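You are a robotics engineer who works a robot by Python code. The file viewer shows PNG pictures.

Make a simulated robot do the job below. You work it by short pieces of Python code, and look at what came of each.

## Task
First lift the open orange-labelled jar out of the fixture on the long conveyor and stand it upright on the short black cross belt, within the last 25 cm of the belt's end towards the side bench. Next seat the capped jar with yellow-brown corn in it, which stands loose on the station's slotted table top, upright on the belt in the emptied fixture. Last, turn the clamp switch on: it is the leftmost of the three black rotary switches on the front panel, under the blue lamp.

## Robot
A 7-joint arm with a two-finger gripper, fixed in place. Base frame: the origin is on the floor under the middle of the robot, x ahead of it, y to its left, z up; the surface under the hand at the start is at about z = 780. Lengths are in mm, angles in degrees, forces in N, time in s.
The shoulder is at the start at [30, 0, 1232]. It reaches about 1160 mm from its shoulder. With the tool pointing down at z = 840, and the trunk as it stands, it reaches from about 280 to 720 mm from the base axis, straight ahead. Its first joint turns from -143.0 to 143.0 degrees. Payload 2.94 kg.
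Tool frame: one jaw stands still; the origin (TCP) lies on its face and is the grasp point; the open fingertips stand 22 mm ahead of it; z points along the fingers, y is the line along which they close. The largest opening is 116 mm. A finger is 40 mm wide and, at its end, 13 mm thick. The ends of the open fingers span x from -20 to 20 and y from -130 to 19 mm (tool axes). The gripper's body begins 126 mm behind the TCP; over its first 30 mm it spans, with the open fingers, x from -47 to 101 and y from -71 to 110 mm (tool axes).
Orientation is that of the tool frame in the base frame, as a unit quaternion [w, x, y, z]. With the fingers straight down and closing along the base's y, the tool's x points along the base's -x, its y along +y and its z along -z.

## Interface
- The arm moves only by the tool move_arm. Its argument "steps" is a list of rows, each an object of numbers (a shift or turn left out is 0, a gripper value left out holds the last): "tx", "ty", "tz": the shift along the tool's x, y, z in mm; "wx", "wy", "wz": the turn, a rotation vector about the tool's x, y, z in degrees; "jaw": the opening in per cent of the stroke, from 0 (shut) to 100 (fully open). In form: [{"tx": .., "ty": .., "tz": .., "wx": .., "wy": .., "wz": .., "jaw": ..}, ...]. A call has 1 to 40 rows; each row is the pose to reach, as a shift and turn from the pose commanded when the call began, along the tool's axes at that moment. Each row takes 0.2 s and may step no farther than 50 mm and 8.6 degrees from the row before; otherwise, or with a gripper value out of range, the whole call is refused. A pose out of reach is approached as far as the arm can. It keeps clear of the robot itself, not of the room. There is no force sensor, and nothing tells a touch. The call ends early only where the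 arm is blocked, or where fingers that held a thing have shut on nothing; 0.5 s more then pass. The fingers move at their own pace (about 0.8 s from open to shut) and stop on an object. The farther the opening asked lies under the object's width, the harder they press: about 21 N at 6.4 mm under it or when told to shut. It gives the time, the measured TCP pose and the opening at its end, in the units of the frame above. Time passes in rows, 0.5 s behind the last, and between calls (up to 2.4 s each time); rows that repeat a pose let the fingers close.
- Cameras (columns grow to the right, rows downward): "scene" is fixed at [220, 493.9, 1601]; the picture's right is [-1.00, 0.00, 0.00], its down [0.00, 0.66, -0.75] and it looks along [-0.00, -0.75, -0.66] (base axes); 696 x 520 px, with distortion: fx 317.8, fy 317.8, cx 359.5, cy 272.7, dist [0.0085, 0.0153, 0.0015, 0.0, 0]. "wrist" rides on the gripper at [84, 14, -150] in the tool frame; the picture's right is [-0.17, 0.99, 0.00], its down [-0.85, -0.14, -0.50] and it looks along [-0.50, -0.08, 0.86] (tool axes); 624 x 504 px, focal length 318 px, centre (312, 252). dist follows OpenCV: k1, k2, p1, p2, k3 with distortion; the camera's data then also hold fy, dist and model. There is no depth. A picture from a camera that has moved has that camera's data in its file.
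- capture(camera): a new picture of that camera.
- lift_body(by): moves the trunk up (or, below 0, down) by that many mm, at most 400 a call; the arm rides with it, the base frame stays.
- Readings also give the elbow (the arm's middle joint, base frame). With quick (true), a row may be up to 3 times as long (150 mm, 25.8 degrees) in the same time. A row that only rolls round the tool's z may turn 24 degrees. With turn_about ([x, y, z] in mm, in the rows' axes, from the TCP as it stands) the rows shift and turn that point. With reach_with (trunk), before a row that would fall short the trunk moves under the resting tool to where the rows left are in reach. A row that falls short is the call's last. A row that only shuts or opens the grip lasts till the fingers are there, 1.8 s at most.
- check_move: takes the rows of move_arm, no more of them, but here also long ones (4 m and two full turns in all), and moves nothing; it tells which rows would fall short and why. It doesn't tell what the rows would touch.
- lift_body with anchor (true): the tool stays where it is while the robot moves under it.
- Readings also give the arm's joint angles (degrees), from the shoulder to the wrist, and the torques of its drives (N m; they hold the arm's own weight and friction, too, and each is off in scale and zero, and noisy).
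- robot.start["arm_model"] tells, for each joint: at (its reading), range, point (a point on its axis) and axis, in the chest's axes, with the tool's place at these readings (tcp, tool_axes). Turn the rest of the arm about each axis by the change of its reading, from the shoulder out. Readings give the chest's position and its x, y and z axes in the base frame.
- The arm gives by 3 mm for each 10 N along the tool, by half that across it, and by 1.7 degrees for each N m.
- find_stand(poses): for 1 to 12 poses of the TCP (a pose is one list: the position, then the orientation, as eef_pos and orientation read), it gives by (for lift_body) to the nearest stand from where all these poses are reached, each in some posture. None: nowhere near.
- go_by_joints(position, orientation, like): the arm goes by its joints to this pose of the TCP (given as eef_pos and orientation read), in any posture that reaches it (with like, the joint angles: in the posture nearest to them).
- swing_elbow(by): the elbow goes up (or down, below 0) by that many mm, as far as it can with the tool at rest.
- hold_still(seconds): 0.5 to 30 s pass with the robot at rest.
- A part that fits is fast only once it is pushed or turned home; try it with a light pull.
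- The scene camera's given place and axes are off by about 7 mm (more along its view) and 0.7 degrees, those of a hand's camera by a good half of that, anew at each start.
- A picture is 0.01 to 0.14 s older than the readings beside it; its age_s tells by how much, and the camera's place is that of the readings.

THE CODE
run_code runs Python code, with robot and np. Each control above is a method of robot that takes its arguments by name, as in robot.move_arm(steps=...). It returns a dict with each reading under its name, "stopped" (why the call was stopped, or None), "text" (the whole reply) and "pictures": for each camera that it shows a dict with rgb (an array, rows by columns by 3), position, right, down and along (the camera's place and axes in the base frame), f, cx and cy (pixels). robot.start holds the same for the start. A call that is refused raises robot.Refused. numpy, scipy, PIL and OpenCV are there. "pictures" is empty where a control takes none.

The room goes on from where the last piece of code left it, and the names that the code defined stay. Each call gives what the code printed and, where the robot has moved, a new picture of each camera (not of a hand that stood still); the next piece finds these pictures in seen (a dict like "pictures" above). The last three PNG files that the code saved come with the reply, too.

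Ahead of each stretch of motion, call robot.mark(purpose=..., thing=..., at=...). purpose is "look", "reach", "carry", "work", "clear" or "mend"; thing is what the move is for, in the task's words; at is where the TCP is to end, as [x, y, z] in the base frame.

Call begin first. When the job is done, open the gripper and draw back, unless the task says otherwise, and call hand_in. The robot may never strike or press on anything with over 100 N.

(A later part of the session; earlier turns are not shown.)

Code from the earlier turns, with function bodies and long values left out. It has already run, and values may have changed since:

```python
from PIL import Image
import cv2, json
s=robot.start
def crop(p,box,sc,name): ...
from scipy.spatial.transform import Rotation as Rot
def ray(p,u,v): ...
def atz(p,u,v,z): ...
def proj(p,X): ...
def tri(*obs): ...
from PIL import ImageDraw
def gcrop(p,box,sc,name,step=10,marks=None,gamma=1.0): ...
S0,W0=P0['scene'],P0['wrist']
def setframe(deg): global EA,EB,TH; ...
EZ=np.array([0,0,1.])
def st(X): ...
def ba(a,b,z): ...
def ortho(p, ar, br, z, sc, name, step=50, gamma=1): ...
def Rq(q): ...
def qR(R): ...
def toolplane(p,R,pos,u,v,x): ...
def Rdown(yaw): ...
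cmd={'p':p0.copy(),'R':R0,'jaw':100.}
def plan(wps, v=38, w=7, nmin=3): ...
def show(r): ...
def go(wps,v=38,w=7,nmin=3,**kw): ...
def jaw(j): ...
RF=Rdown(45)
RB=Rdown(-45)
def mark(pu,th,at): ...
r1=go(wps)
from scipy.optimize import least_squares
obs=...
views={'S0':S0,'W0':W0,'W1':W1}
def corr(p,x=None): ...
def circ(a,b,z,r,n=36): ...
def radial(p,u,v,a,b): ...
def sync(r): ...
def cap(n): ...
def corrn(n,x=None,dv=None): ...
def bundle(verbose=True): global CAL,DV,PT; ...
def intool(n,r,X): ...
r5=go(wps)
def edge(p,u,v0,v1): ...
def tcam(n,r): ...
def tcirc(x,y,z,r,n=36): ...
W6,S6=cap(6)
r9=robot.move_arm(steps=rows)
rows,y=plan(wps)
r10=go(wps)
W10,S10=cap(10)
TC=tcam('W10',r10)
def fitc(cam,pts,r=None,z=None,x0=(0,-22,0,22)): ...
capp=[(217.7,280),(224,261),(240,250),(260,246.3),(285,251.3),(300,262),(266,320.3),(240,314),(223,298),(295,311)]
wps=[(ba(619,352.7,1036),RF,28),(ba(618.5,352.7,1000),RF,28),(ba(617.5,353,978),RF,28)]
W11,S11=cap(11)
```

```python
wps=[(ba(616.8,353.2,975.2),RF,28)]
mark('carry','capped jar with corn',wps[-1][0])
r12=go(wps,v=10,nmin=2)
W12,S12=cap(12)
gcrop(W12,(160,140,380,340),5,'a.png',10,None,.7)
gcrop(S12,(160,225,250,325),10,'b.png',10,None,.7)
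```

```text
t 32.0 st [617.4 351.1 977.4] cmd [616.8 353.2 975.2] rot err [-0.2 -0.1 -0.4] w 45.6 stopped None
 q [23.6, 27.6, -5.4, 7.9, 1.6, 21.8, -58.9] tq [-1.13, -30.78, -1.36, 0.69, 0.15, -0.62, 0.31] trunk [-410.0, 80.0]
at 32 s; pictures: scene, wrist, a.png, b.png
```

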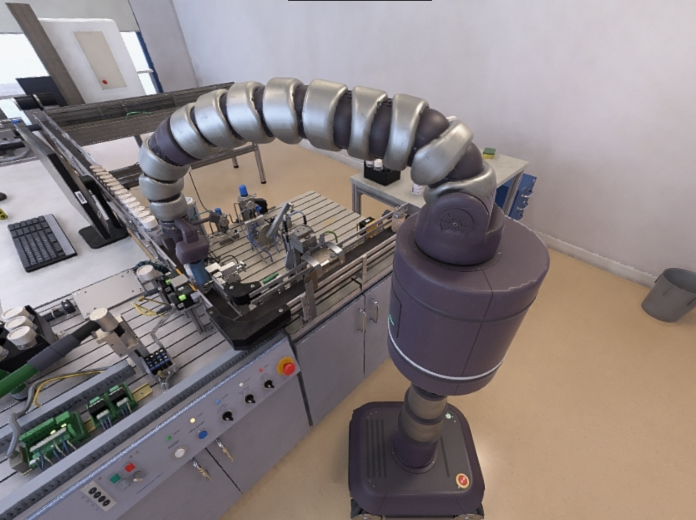

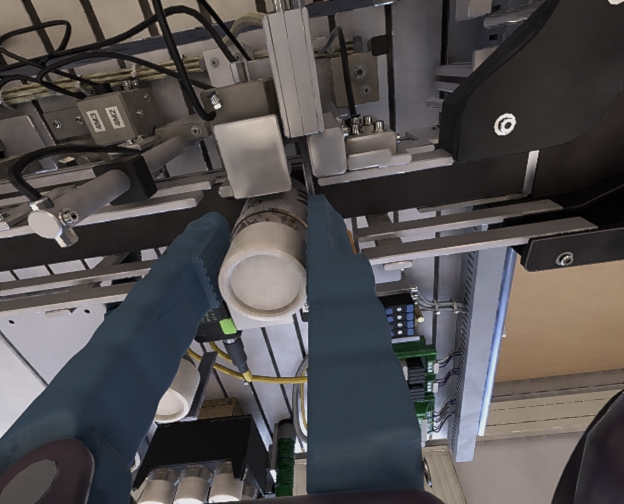

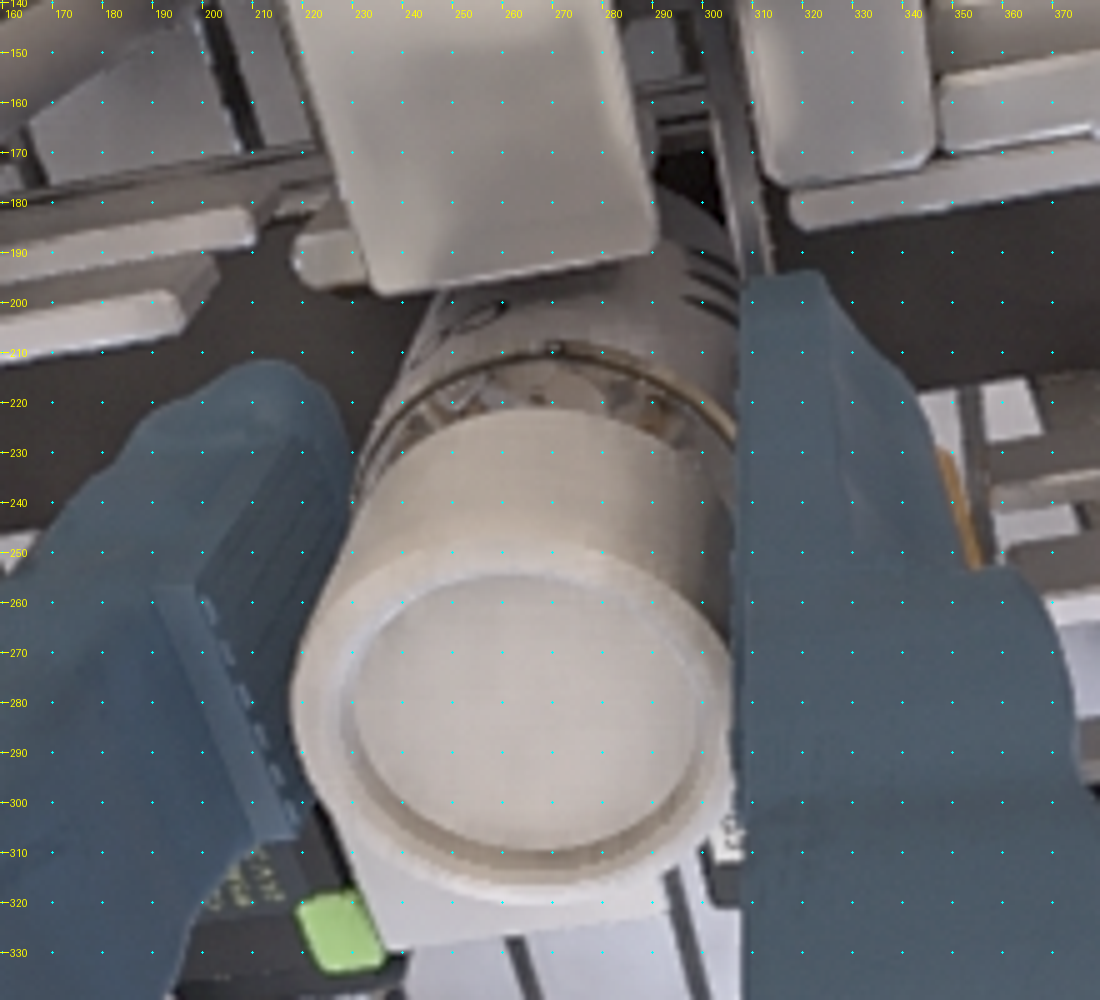

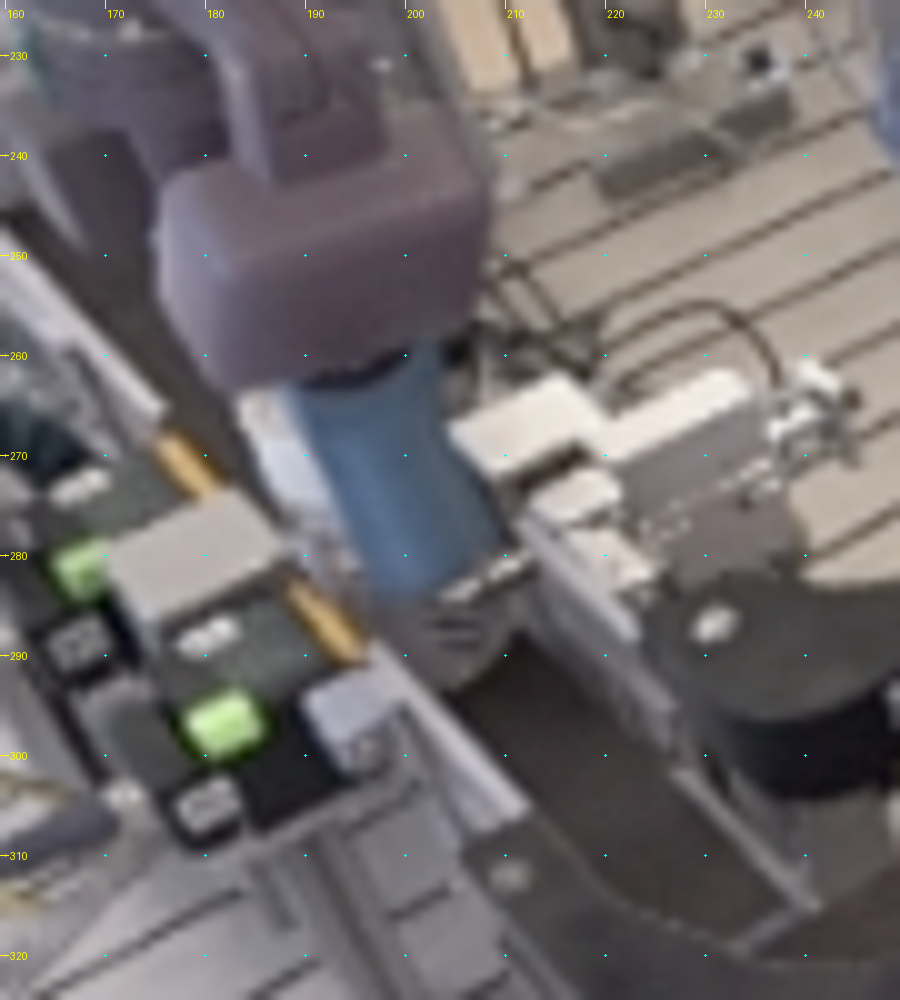

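```python
# average the scene pictures for less grain
Sav=dict(S0);Sav['rgb']=np.mean([views[k]['rgb'].astype(float) for k in views if k[0]=='S'],0).astype(np.uint8)
gcrop(Sav,(190,325,320,445),9,'a.png',10,None,.8)
gcrop(Sav,(70,420,220,520),8,'b.png',10,None,.8)
gcrop(W10,(420,200,520,420),5,'c.png',10,None,.9)
```

```text
at 32 s; pictures: a.png, b.png, c.png
```

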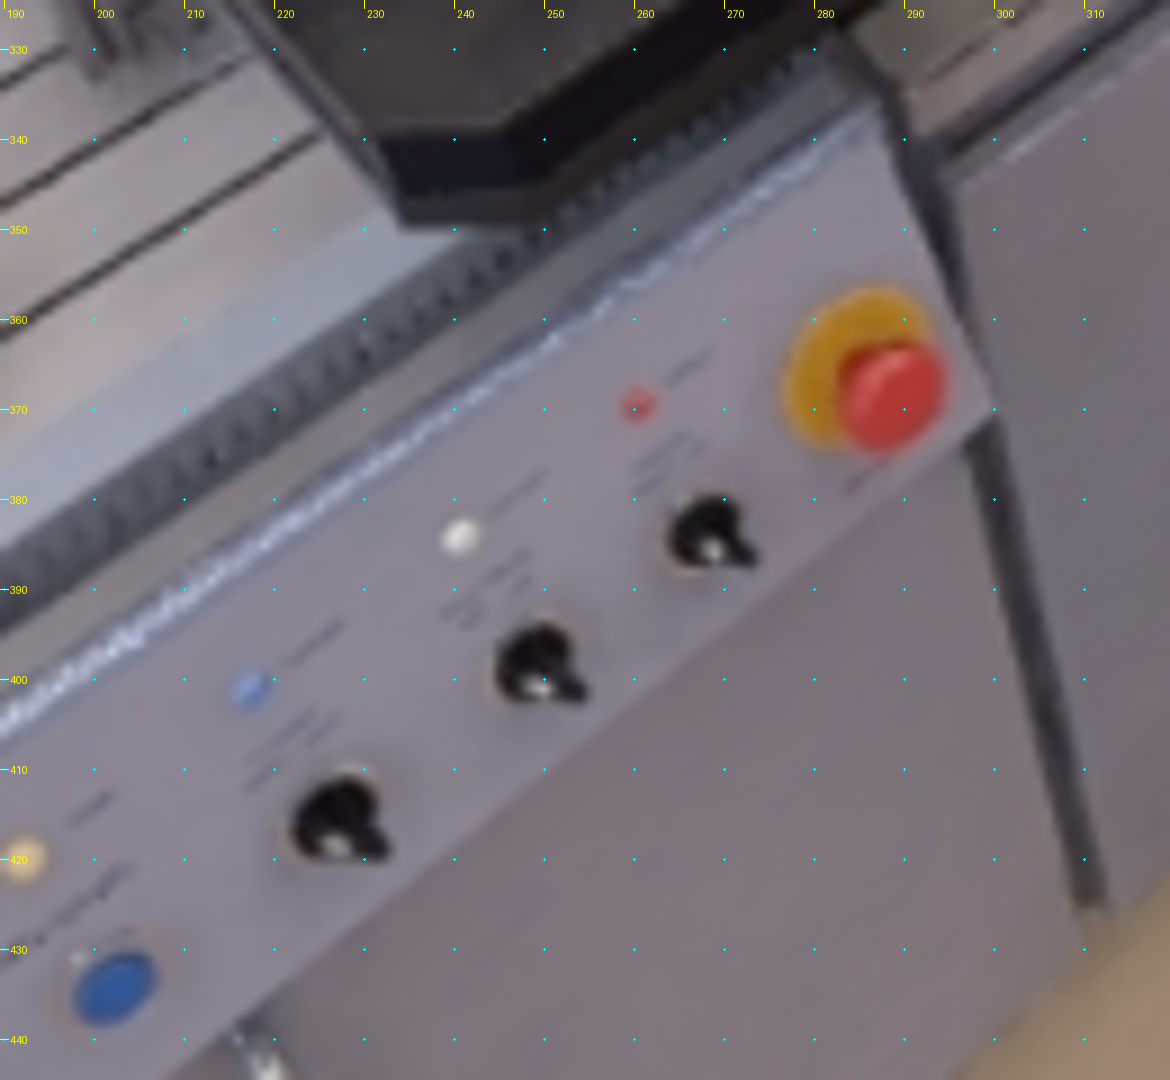

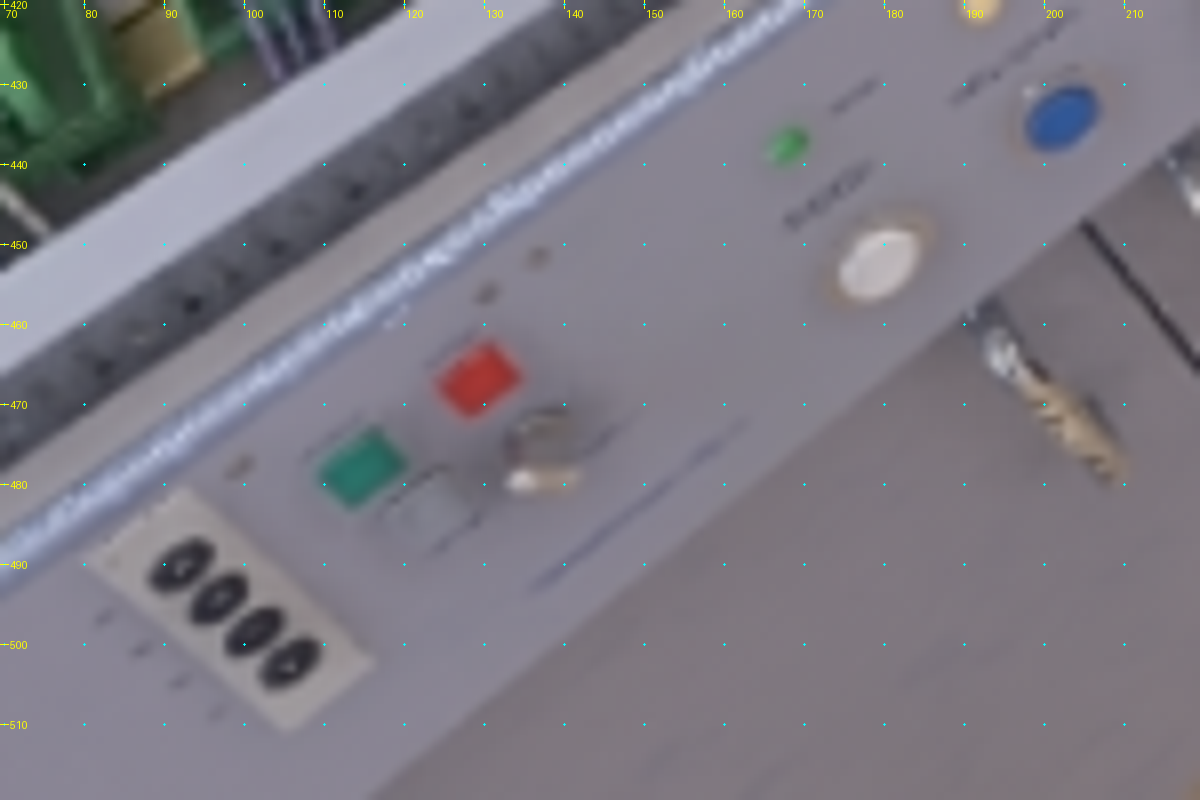

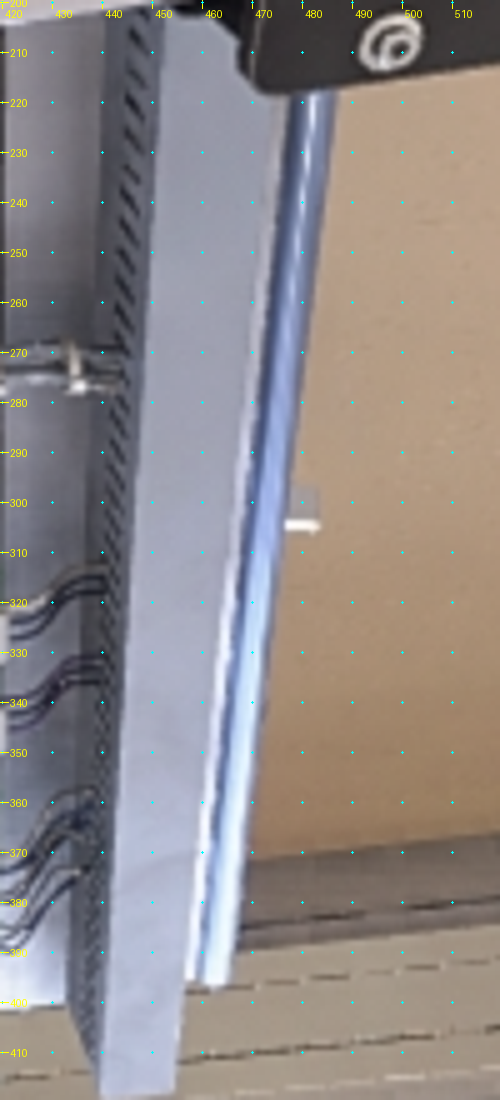

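```python
cS0=corr(Sav);cW10=corrn('W10')
def l2(p,u,v): o,d=ray(p,u,v);return st(o)[[0,2]],st(d)[[0,2]]
def x2(A,B):
    t=np.linalg.solve(np.c_[A[1],-B[1]],B[0]-A[0]);return A[0]+t[0]*A[1]
print('edge',x2(l2(cS0,200,398),l2(cW10,477,260)),x2(l2(cS0,120,453.5),l2(cW10,470,320)))
print('key',st(tri((cS0,134.5,479.7),(cW10,482.5,304.7))[0]),tri((cS0,134.5,479.7),(cW10,482.5,304.7))[1])
E=x2(l2(cS0,200,398),l2(cW10,477,260))
def atplane(p,u,v,X0,n): o,d=ray(p,u,v);return o+d*((X0-o)@n)/(d@n)
for top,bot in [((287.3,339.5),(300.3,370.5)),((92.7,480.3),(116.3,502.3)),((80.7,489.5),(105.5,511)),((217.4,401.2),(226,414.7)),((192.3,420),(201.5,433.7))]:
    T=atplane(cS0,*top,ba(E[0]-5,0,0),EA);B=atplane(cS0,*bot,T,EB);d=st(B-T);print(st(T),st(B),np.degrees(np.arctan2(-d[0],-d[2])))
def planeview(p,O,U,V,ur,vr,sc,name,step=20,gamma=1):
    uu=np.arange(ur[0],ur[1],1/sc);vv=np.arange(vr[1],vr[0],-1/sc);A,B=np.meshgrid(uu,vv)
    X=O+A[...,None]*U+B[...,None]*V
    Y=X-p['position'];c=np.stack([Y@p['right'],Y@p['down'],Y@p['along']],-1)
    x=c[...,0]/c[...,2];y=c[...,1]/c[...,2]
    if 'dist' in p:
        k1,k2,p1,p2,k3=p['dist'];r2=x*x+y*y;g=1+k1*r2+k2*r2*r2
        x,y=x*g+2*p1*x*y+p2*(r2+2*x*x),y*g+p1*(r2+2*y*y)+2*p2*x*y
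    a=p['rgb']
    if gamma!=1: a=(255*(a/255.)**gamma).astype(np.uint8)
    im=Image.fromarray(cv2.remap(a,(x*p['f']+p['cx']).astype('f4'),(y*p['f']+p['cy']).astype('f4'),cv2.INTER_CUBIC));d=ImageDraw.Draw(im)
    for u in range(-(-ur[0]//step)*step,ur[1],step):
        xx=(u-ur[0])*sc;d.text((xx,2),str(u),fill='yellow')
        for v in range(-(-vr[0]//step)*step,vr[1],step):
            yy=(vr[1]-v)*sc;d.ellipse([xx-1,yy-1,xx+1,yy+1],fill='cyan')
    for v in range(-(-vr[0]//step)*step,vr[1],step): d.text((2,(vr[1]-v)*sc-5),str(v),fill='yellow')
    im.save(name)
planeview(cS0,ba(E[0]-5,0,0),-EB,EZ,(-620,-220),(560,820),3,'a.png')
```

```text
edge [390.8 790.9] [391.9 793.3]
key [344.5 707.7 739.4] [1. 1.]
[385.8 242.2 784. ] [346.1 242.2 651.5] 16.654989667411623
[385.8 761.8 778.8] [355.6 761.8 693.6] 19.53958484254194
[385.8 783.6 777.1] [356.8 783.6 690.8] 18.56906584826469
[385.8 487.8 737.5] [369.1 487.8 679.9] 16.15261209105661
[385.8 558.8 736.3] [352.8 558.8 706. ] 47.42690624841188
at 32 s; pictures: a.png
```

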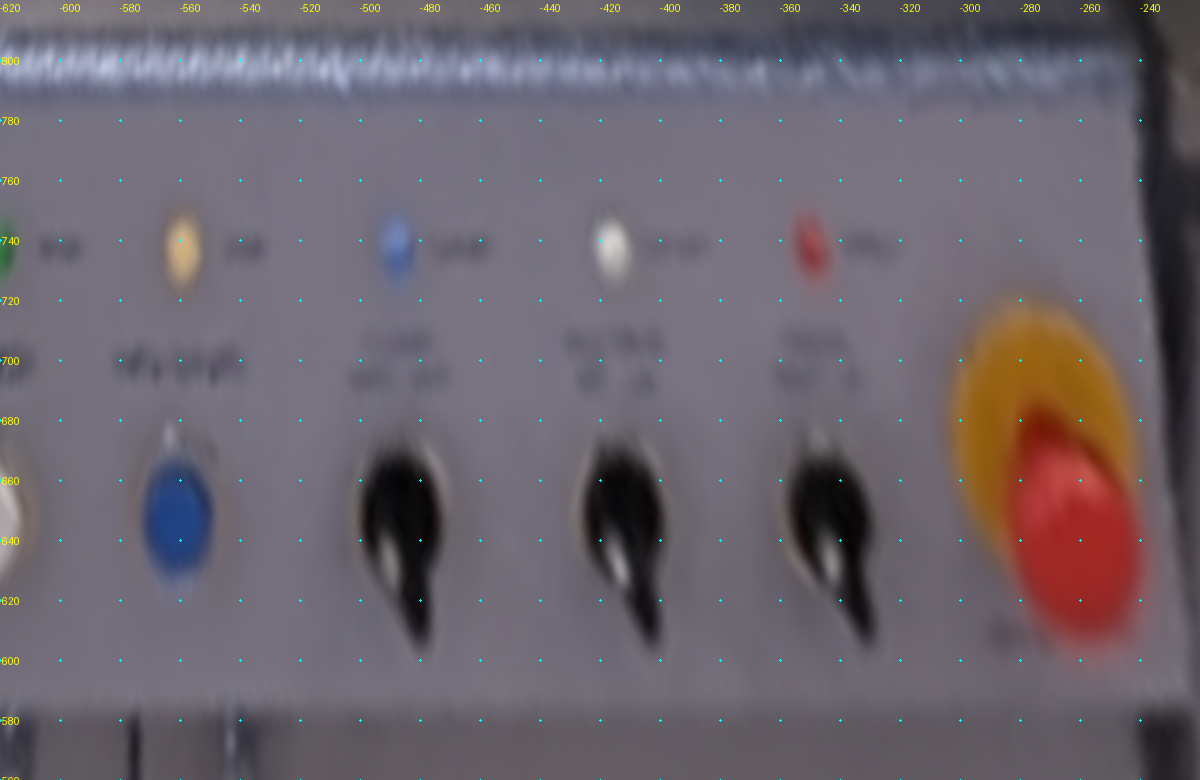

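```python
def setpanel(t):
    global PN,PV,PU
    t=np.radians(t);PN=-np.cos(t)*EA+np.sin(t)*EZ;PV=np.sin(t)*EA+np.cos(t)*EZ;PU=-EB
setpanel(19);PO=ba(385,0,786)
planeview(cS0,PO,PU,PV,(-600,-230),(-150,10),3.6,'a.png',10,.7)
SW=atplane(cS0,226.3,414.8,PO,PN);print(st(SW),SW)
def Rsw(cw,up=1,tilt=0):
    # tool z into the panel, camera up; cw = clockwise turn seen from the hand
    M=np.stack([up*PV,np.cross(-PN,up*PV),-PN],1)
    return Rot.from_rotvec(EB*tilt,degrees=True)*Rot.from_matrix(M)*Rot.from_euler('z',cw,degrees=True)
AM=s['arm_model']
def fk(q,chest=None):
    R=Rot.identity();t=np.zeros(3);pts=[]
    for i in range(7):
        p=np.array(AM['point'][i]);ax=np.array(AM['axis'][i]);pts.append(R.apply(p)+t)
        Ri=Rot.from_rotvec(ax*(q[i]-AM['at'][i]),degrees=True)
        t=t+R.apply(p-Ri.apply(p));R=R*Ri
    c=np.array([2.5,-1,1315.5]) if chest is None else chest
    return R.apply(AM['tcp'])+t+c,R*Rot.from_matrix(np.array(AM['tool_axes']).T),np.array(pts)+c
for r_ in (r1,r5,r9): print(fk(r_['joint angles'])[0],r_['eef_pos'])
for up in (1,-1):
    poses=[[*(SW+PN*d),*qR(Rsw(cw,up))] for d in (25,100) for cw in(-30,40)]
    print(up,robot.find_stand(poses=[[float(x) for x in p] for p in poses])['text'])
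def ik(p,R,q0,chest=None):
    rg=np.array(AM['range'])
    def res(q):
        a,b,_=fk(q,chest);return np.r_[a-p,4*(b.inv()*R).as_rotvec(degrees=True),.02*(q-q0)]
    so=least_squares(res,np.clip(q0,rg[:,0]+.1,rg[:,1]-.1),bounds=(rg[:,0],rg[:,1]));return so.x,np.linalg.norm(so.fun[:6])
for up in (1,-1):
  for q0 in ([-10,25,0,20,60,25,0],[-10,25,0,20,-60,25,0],[-10,25,0,20,60,-25,0],[-10,25,0,20,-60,-25,0]):
    q,e=ik(SW+PN*25,Rsw(-25,up),np.array(q0,float));print(up,q,round(e,1),st(fk(q)[2][3:6]).tolist() and '')
```

```text
[355.5 487.9 700.4] [596.4  93.6 700.4]
[ 640.9 -184.5 1044.6] [670.5, -183.4, 1067.1]
[  79.  -495.2 1120. ] [92.9, -512.2, 1083.9]
[ 273.1 -520.   820.8] [328.7, -608.6, 849.8]
1 by: -200.0
-1 by: -200.0
1 [-62.7  37.   27.4  16.  164.    4.   41.6] 207.4 
1 [-33.4  37.   -4.9  13.3 -87.5  17.9 -41.8] 128.1 
1 [-33.3  37.    5.7  12.7  76.4 -13.5 136.6] 127.9 
1 [-33.4  37.   -4.9  13.3 -87.5  17.9 -41.8] 128.1 
-1 [-33.4  37.   -4.9  13.3 -87.5  17.9 138.1] 128.1 
-1 [-33.4  37.   -4.9  13.3 -87.5  17.9 138.2] 128.1 
-1 [-33.3  37.    5.7  12.7  76.3 -13.5 -43.4] 127.8 
-1 [-33.3  37.    5.7  12.7  76.3 -13.5 -43.4] 127.8
at 32 s; pictures: scene, wrist, a.png
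```

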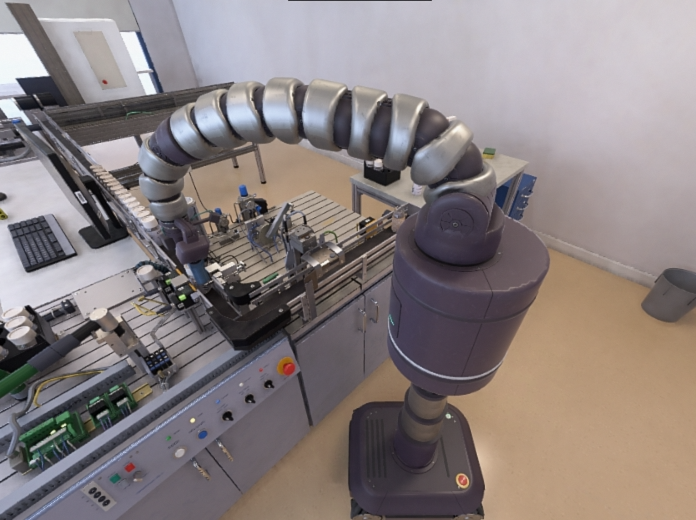

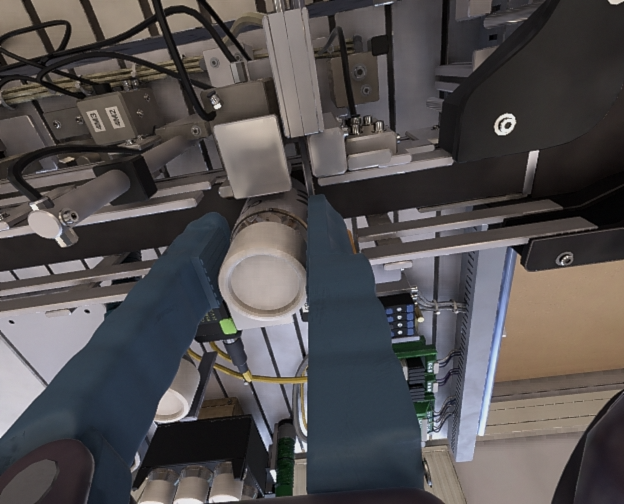

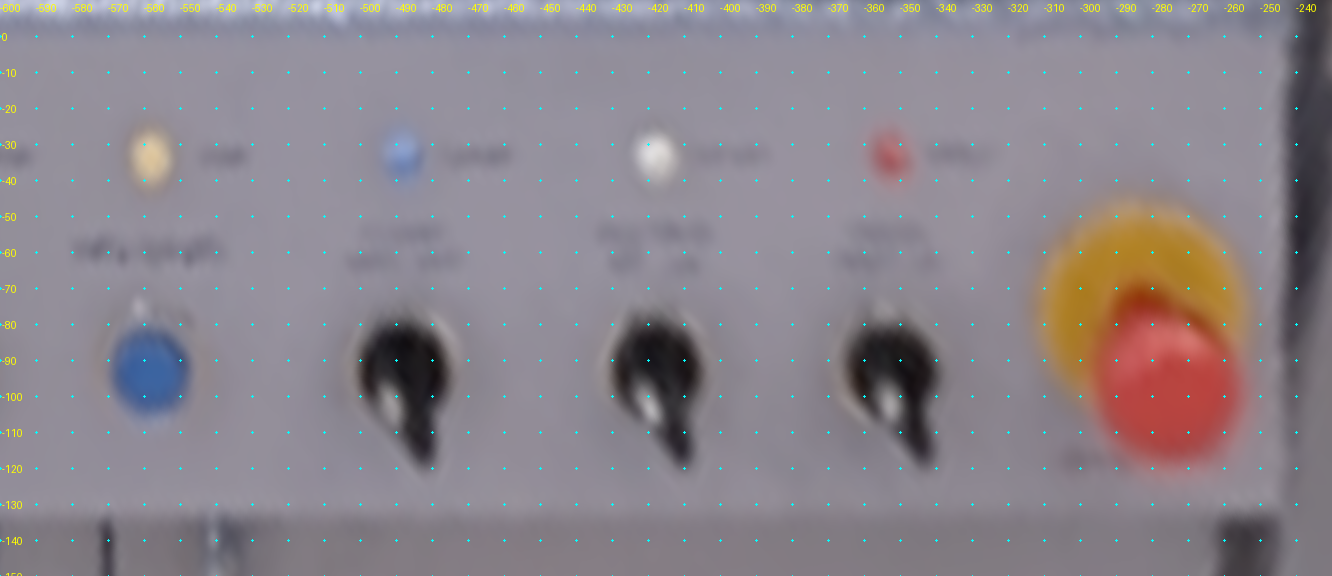

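```python
wps=[(ba(613,353.2,990),RF,58),(ba(608,354,1062),RF,58)]
mark('clear','capped jar with corn',wps[-1][0])
rows,y=plan(wps,v=28)
for r_ in rows: r_['jaw']=58
rows=[dict(tz=-.7,jaw=46),dict(tz=-1.4,jaw=58),dict(tz=-2,ty=1,jaw=58)]+rows
r13=robot.move_arm(steps=rows);cmd.update(p=wps[-1][0],jaw=58);show(r13)
W13,S13=cap(13)
gcrop(W13,(180,100,360,280),5.5,'a.png',10,proj(corr(W13),np.r_[circ(640.5,353,1010,21),circ(640.5,353,970,24)]),.7)
gcrop(S13,(160,225,250,325),10,'b.png',10,None,.7)
from scipy.spatial.transform import Slerp
RS=Rsw(-25);sl=Slerp([0,1],Rot.concatenate([RF,RS]))
print(np.degrees((RF.inv()*RS).magnitude()))
for dz in (200,240,280):
    wps=[(ba(480,410,1085),sl(.3),45),(ba(340,465,1060),sl(.68),35),(SW+PN*100+EZ*dz,RS,30)]
    rows,y=plan(wps);print(dz,len(rows),robot.check_move(steps=rows)['text'])
    def row(p,R,j):
        t=cmd['R'].inv().apply(p-cmd['p']);w=(cmd['R'].inv()*R).as_rotvec(degrees=True)
        return dict(tx=float(t[0]),ty=float(t[1]),tz=float(t[2]),wx=float(w[0]),wy=float(w[1]),wz=float(w[2]),jaw=float(j))
    print(robot.check_move(steps=rows+[row(SW+PN*20+EZ*dz,RS,30),row(SW+PN*20+EZ*dz,Rsw(45),30)])['text'])
```

```text
t 34.6 st [ 608.8  352.  1063.6] cmd [ 608.  354. 1062.] rot err [ 0.1 -0.3 -0.3] w 67.4 stopped None
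 q [23.4, 23.9, -5.6, 9.7, 4.1, 23.0, -59.4] tq [-0.81, -30.69, -0.86, -4.53, -0.11, -0.53, 0.42] trunk [-410.0, 80.0]
128.12073176575393
200 21 every row is in reach
every row is in reach
240 21 every row is in reach
every row is in reach
280 21 every row is in reach
every row is in reach
at 35 s; pictures: scene, wrist, a.png, b.png
```

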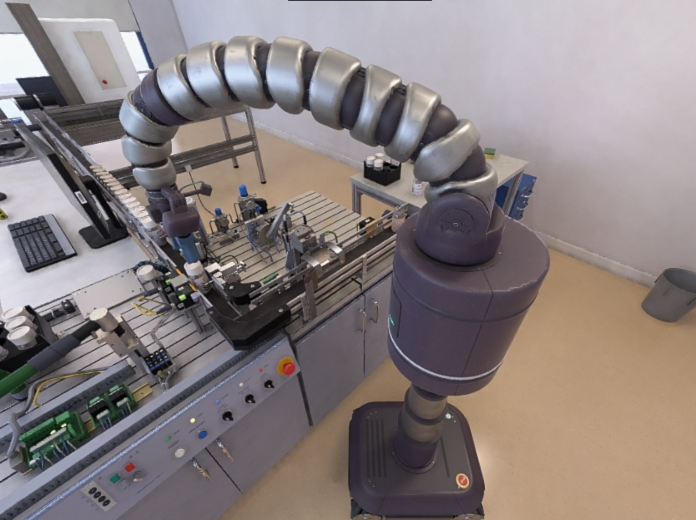

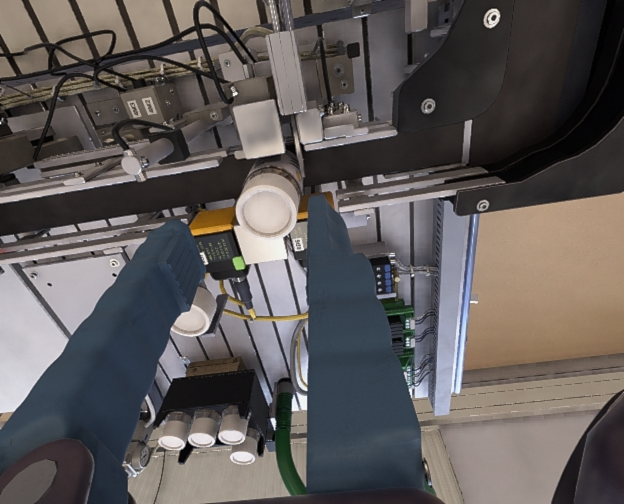

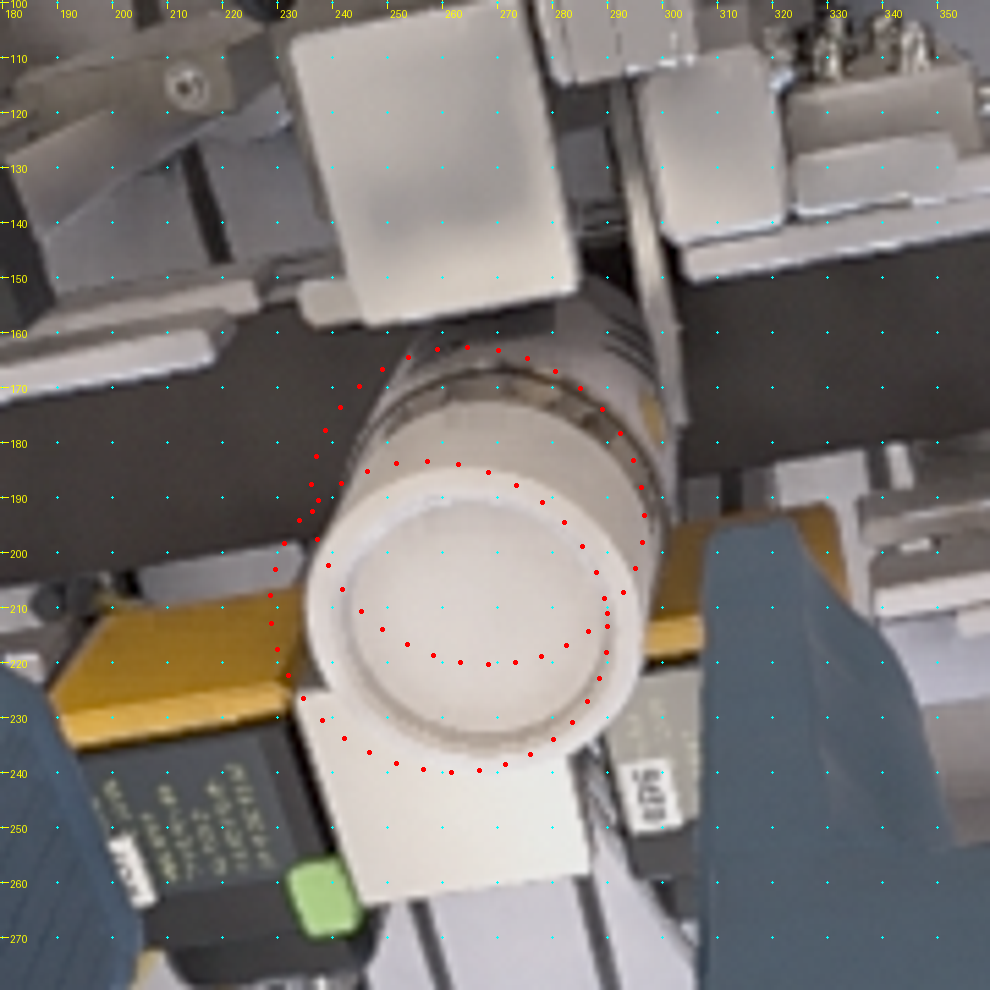

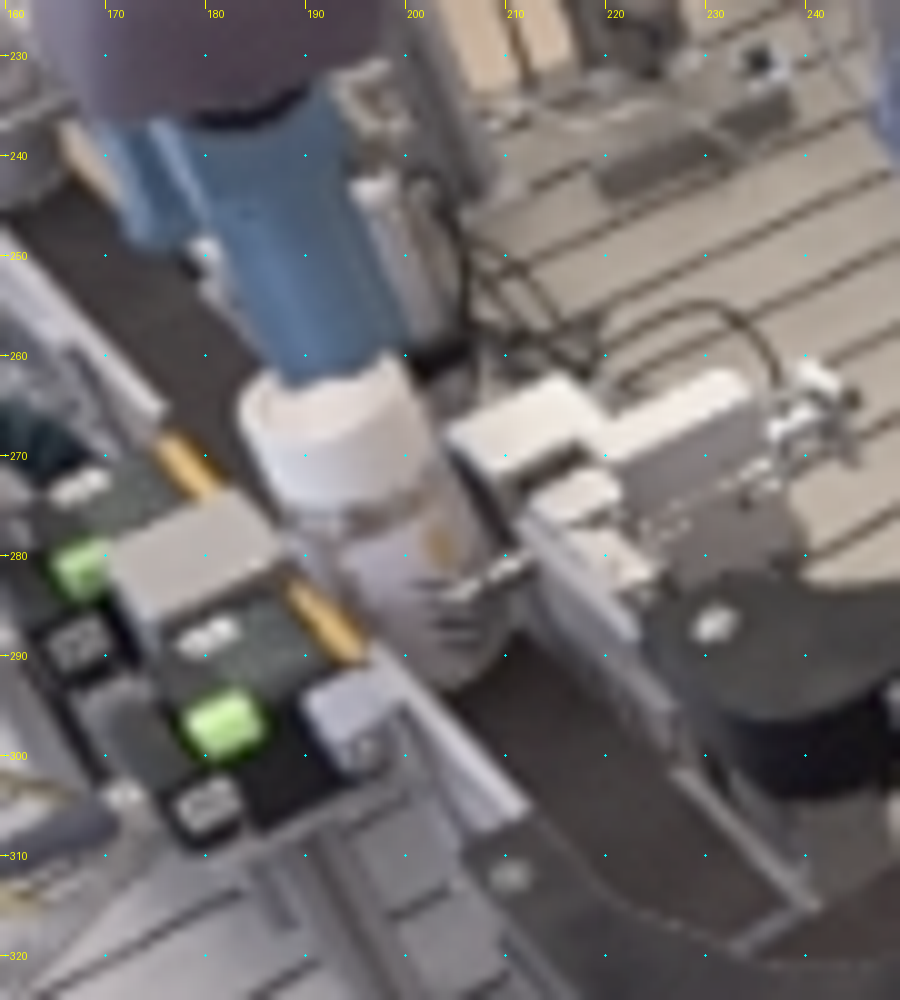

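```python
for k,v in {'screw1':(428.3,106),'screw2':(491.7,18.5),'screw3':(483,206),'wb1':(246,159.5),'wb2':(285.5,152.3),'greenfar':(238.7,262.7),'gb1':(233.5,225.5)}.items(): obs[k].append(('W13',*v))
bundle(False);c=corrn('W13')
x,e=fitc(c,[(235,210),(243,192),(263,184.3),(287,193),(296.7,213),(289,231),(268,239.5),(244,230)],r=20.7,x0=(*ba(640,352,1010),21));print('cap',st(x[:3]),e)
for uv in [(252,167),(247,175),(299.5,170),(300.5,185)]: print(radial(c,*uv,*st(x[:3])[:2]))
for uv in [(397,240),(391,300),(388,345),(550,262),(520,330)]: print('trunk',radial(cS0,*uv,0,0))
print('handle',st(tri((corrn('W5'),446,47),(corr(W6),485,46))[0]),'bracket',st(tri((corrn('W5'),158,104),(corr(W6),86,133))[0]))
```

```text
cal [-0.63, 6.2, -9.25, -0.26, 0.02, 0.08, 2.35, 2.03, 1.09, 0.08, 0.11, 0.13]
W0 [-0.6  0.7 -0.9] [0.05, -0.06, -0.08]
W1 [ 0.3  0.1 -0.3] [-0.0, 0.06, 0.02]
W10 [-1.2  0.7 -0.3] [0.06, 0.04, 0.05]
W13 [ 1.1 -0.9  0.7] [-0.09, -0.04, 0.02]
W2 [-0.6 -0.3  0.2] [0.03, -0.02, -0.03]
W4 [ 0.1 -0.1  0.5] [0.01, -0.01, -0.01]
W5 [ 0.7  0.3 -0.2] [0.05, -0.02, -0.05]
W7 [0.2 0.2 0.8] [-0.01, -0.07, 0.03]
W8 [ 0.4 -1.1 -0.4] [-0.01, 0.18, 0.03]
cap [ 637.3  352.1 1012.1] 0.36992900956979113
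(23.1, array([654.1, 336.2, 944.6]))
(23.3, array([654.2, 336. , 967.9]))
(19.5, array([618.7, 357.7, 899.6]))
(21.8, array([616.3, 357.9, 946.1]))
trunk (143.4, array([ 115.3,   85.3, 1222.7]))
trunk (144.1, array([ 115.8,   85.8, 1046. ]))
trunk (140.8, array([113.6,  83.1, 864.3]))
trunk (137.7, array([-136.7,  -16.6, 1251.8]))
trunk (146.1, array([-145.3,  -15.3, 1074.5]))
handle [353.  -77.1 680.5] bracket [ 351.3 -407.   947.8]
at 35 s; pictures: none, as the robot has not moved
```

```python
pre=SW+PN*100+RS.apply([0,12,0])
wps=[(ba(480,405,1090),sl(.3),48),(ba(340,458,1065),sl(.68),38),(pre+EZ*240,RS,30)]
mark('reach','clamp switch',pre)
r14=go(wps)
W14,S14=cap(14)
if r14['stopped'] is None and np.linalg.norm(np.array(r14['eef_pos'])-cmd['p'])<12:
    r15=robot.lift_body(by=-240);cmd['p']=cmd['p']-EZ*240;show(r15)
    W15,S15=cap(15)
    gcrop(W15,(150,60,450,320),4,'a.png',10,None,.7)
    gcrop(W14,(0,0,624,504),1.8,'b.png',50,None,.8)
```

```text
t 39.9 st [263.9 473.8 979.4] cmd [262.6 477.  977.8] rot err [ 0.2  0.1 -0.1] w 36.4 stopped None
 q [-20.7, 28.9, -29.5, 19.4, -51.4, 25.7, -38.3] tq [-0.99, -18.34, -1.38, -0.19, -0.71, 2.02, 0.39] trunk [-410.0, 80.0]
t 43.0 st [264.2 472.7 740.1] cmd [262.6 477.  737.8] rot err [ 0.1 -0.  -0.2] w 36.4 stopped None
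 q [-20.6, 28.9, -29.7, 19.4, -51.1, 25.7, -38.4] tq [-0.46, -18.34, -0.92, 0.86, -0.69, 2.08, 0.23] trunk [-170.0, 320.0]
at 43 s; pictures: scene, wrist, a.png, b.png
```

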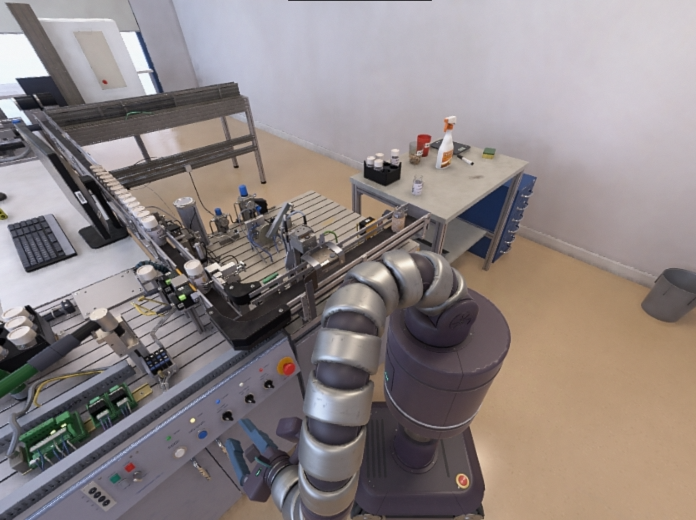

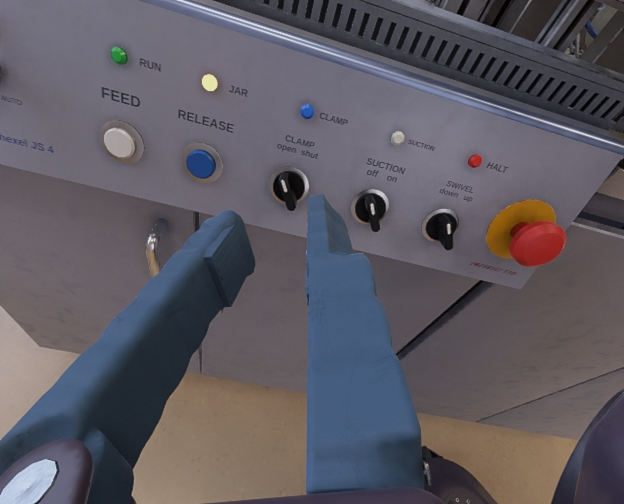

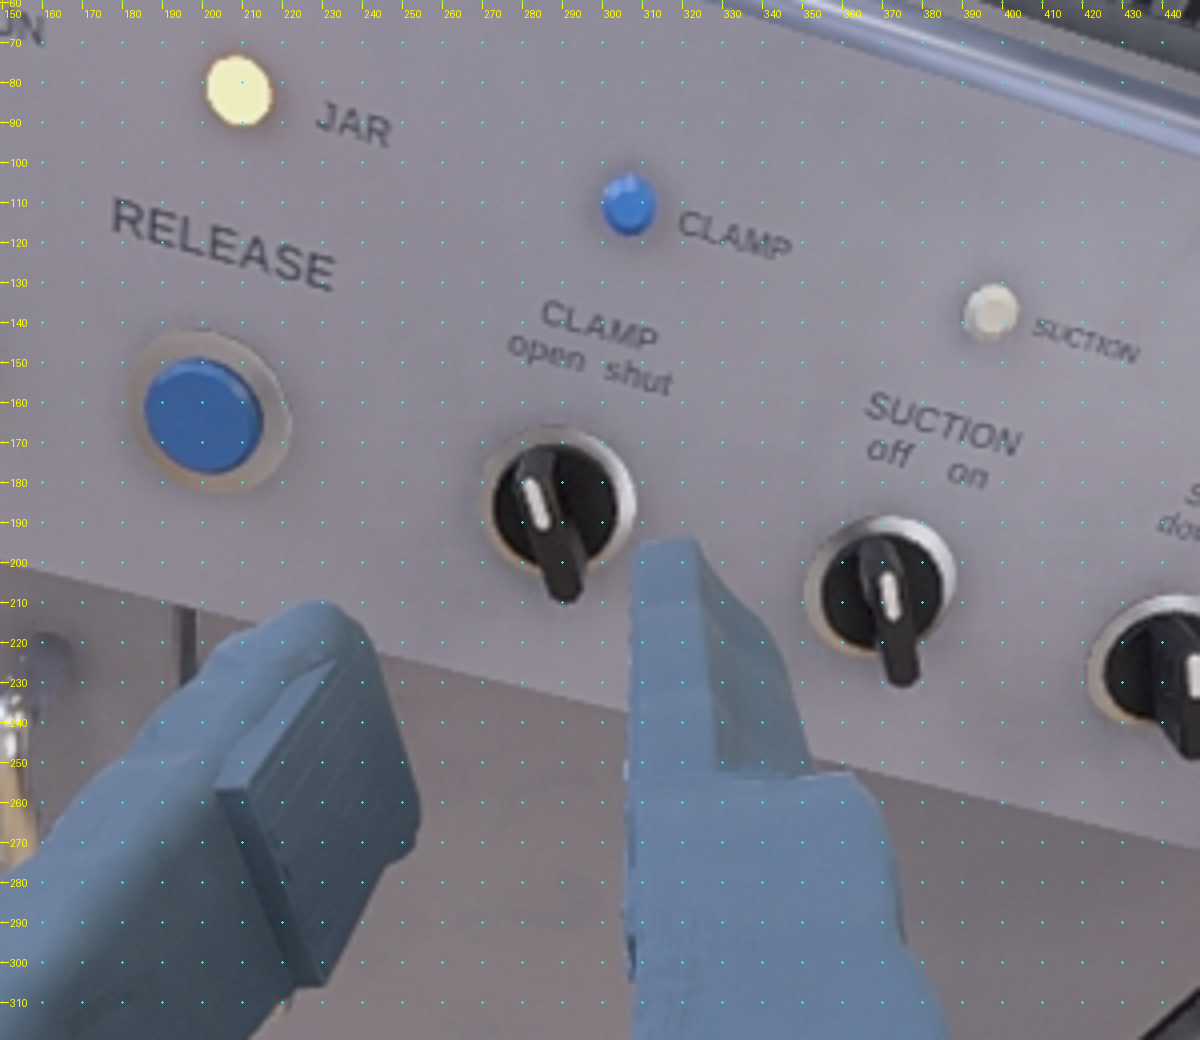

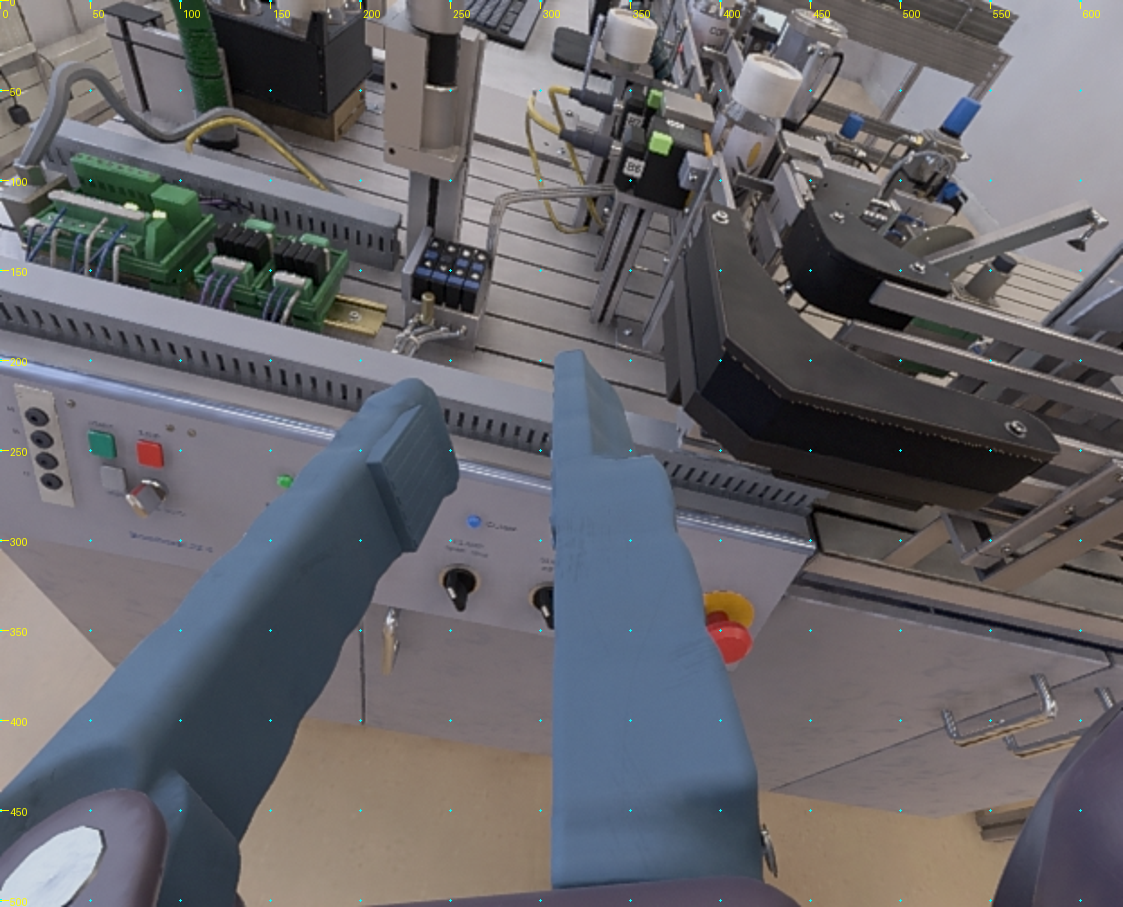

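```python
gcrop(W14,(230,275,310,350),13,'a.png',10,None,.6)
gcrop(W15,(258,155,320,220),15,'b.png',10,None,.5)
obs.update({
'Lblue':[('S0',217.4,401.1),('W14',263,289.3),('W15',306.7,110.7)],
'Lgreen':[('S0',168,437.7),('W14',157.7,267),('W15',118.5,55)],
'Lyel':[('S0',192.2,419.9),('W15',209.2,82)],
'Lwh':[('S0',240.6,384.1),('W15',397.5,137.5)],
'Lred':[('S0',260.5,369.6),('W15',474.5,160.5)],
'Bblue':[('S0',202.2,434.3),('W15',200.3,163.7)],
'Bwh':[('S0',179.4,452.4),('W15',118.5,142)],
'corner':[('S0',300.3,370.5),('W15',521,289)],
'ring':[('S0',226.6,414.8),('W14',255.2,322),('W15',289,184.8)],
})
obs['screw3'].append(('W14',400.3,120));obs['screw2'].append(('W14',510,148));obs['screw1'].append(('W14',464.5,119.7))
bundle(False)
ks=['Lblue','Lgreen','Lyel','Lwh','Lred','Bblue','Bwh','corner','ring']
for k in ks: print(k,st(PT[k]),round((PT[k]-PO)@PN,1),[round(float(np.linalg.norm(proj(corrn(n),PT[k])-(u,v))),1) for n,u,v in obs[k]])
planeview(corrn('W15'),PT['ring'],PU,PV,(-160,260),(-60,100),3.2,'c.png',10,.7)
```

```text
cal [-0.82, 6.01, -10.84, -0.21, -0.0, 0.1, 2.35, 3.76, -0.36, 0.1, 0.11, 0.14]
W0 [-0.8  0.7 -0.6] [0.04, -0.05, -0.05]
W1 [ 0.5  0.1 -0.2] [-0.0, 0.06, 0.02]
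W10 [-1.   0.7 -0.2] [0.05, 0.03, 0.05]
W13 [ 1.3 -0.9  0.8] [-0.09, -0.04, 0.03]
W14 [ 0.5  0.  -0.2] [0.04, -0.08, -0.06]
W15 [-0.8 -0.6 -0.1] [0.01, 0.04, -0.02]
W2 [-0.5 -0.3  0.1] [0.0, -0.03, -0.03]
W4 [ 0.2 -0.1  0.6] [0.0, -0.02, -0.01]
W5 [ 0.6  0.4 -0.1] [0.05, -0.02, -0.03]
W7 [0.1 0.3 0.7] [0.0, -0.07, 0.04]
W8 [ 0.2 -1.  -0.4] [-0.0, 0.19, 0.04]
Lblue [373.3 488.8 757.5] 1.8 [0.1, 0.2, 0.1]
Lgreen [373.  618.9 757.3] 2.0 [0.1, 0.2, 0.1]
Lyel [372.8 558.7 757.5] 2.3 [0.1, 0.0]
Lwh [372.7 418.5 757.9] 2.4 [0.2, 0.1]
Lred [372.8 353.8 757.8] 2.3 [0.0, 0.0]
Bblue [353.1 559.1 702.5] 3.0 [0.0, 0.0]
Bwh [351.6 619.2 703.8] 4.8 [0.1, 0.0]
corner [340.9 246.  663.5] 1.8 [0.2, 0.0]
ring [354.1 488.5 703.8] 2.5 [0.2, 0.1, 0.1]
at 43 s; pictures: a.png, b.png, c.png
```

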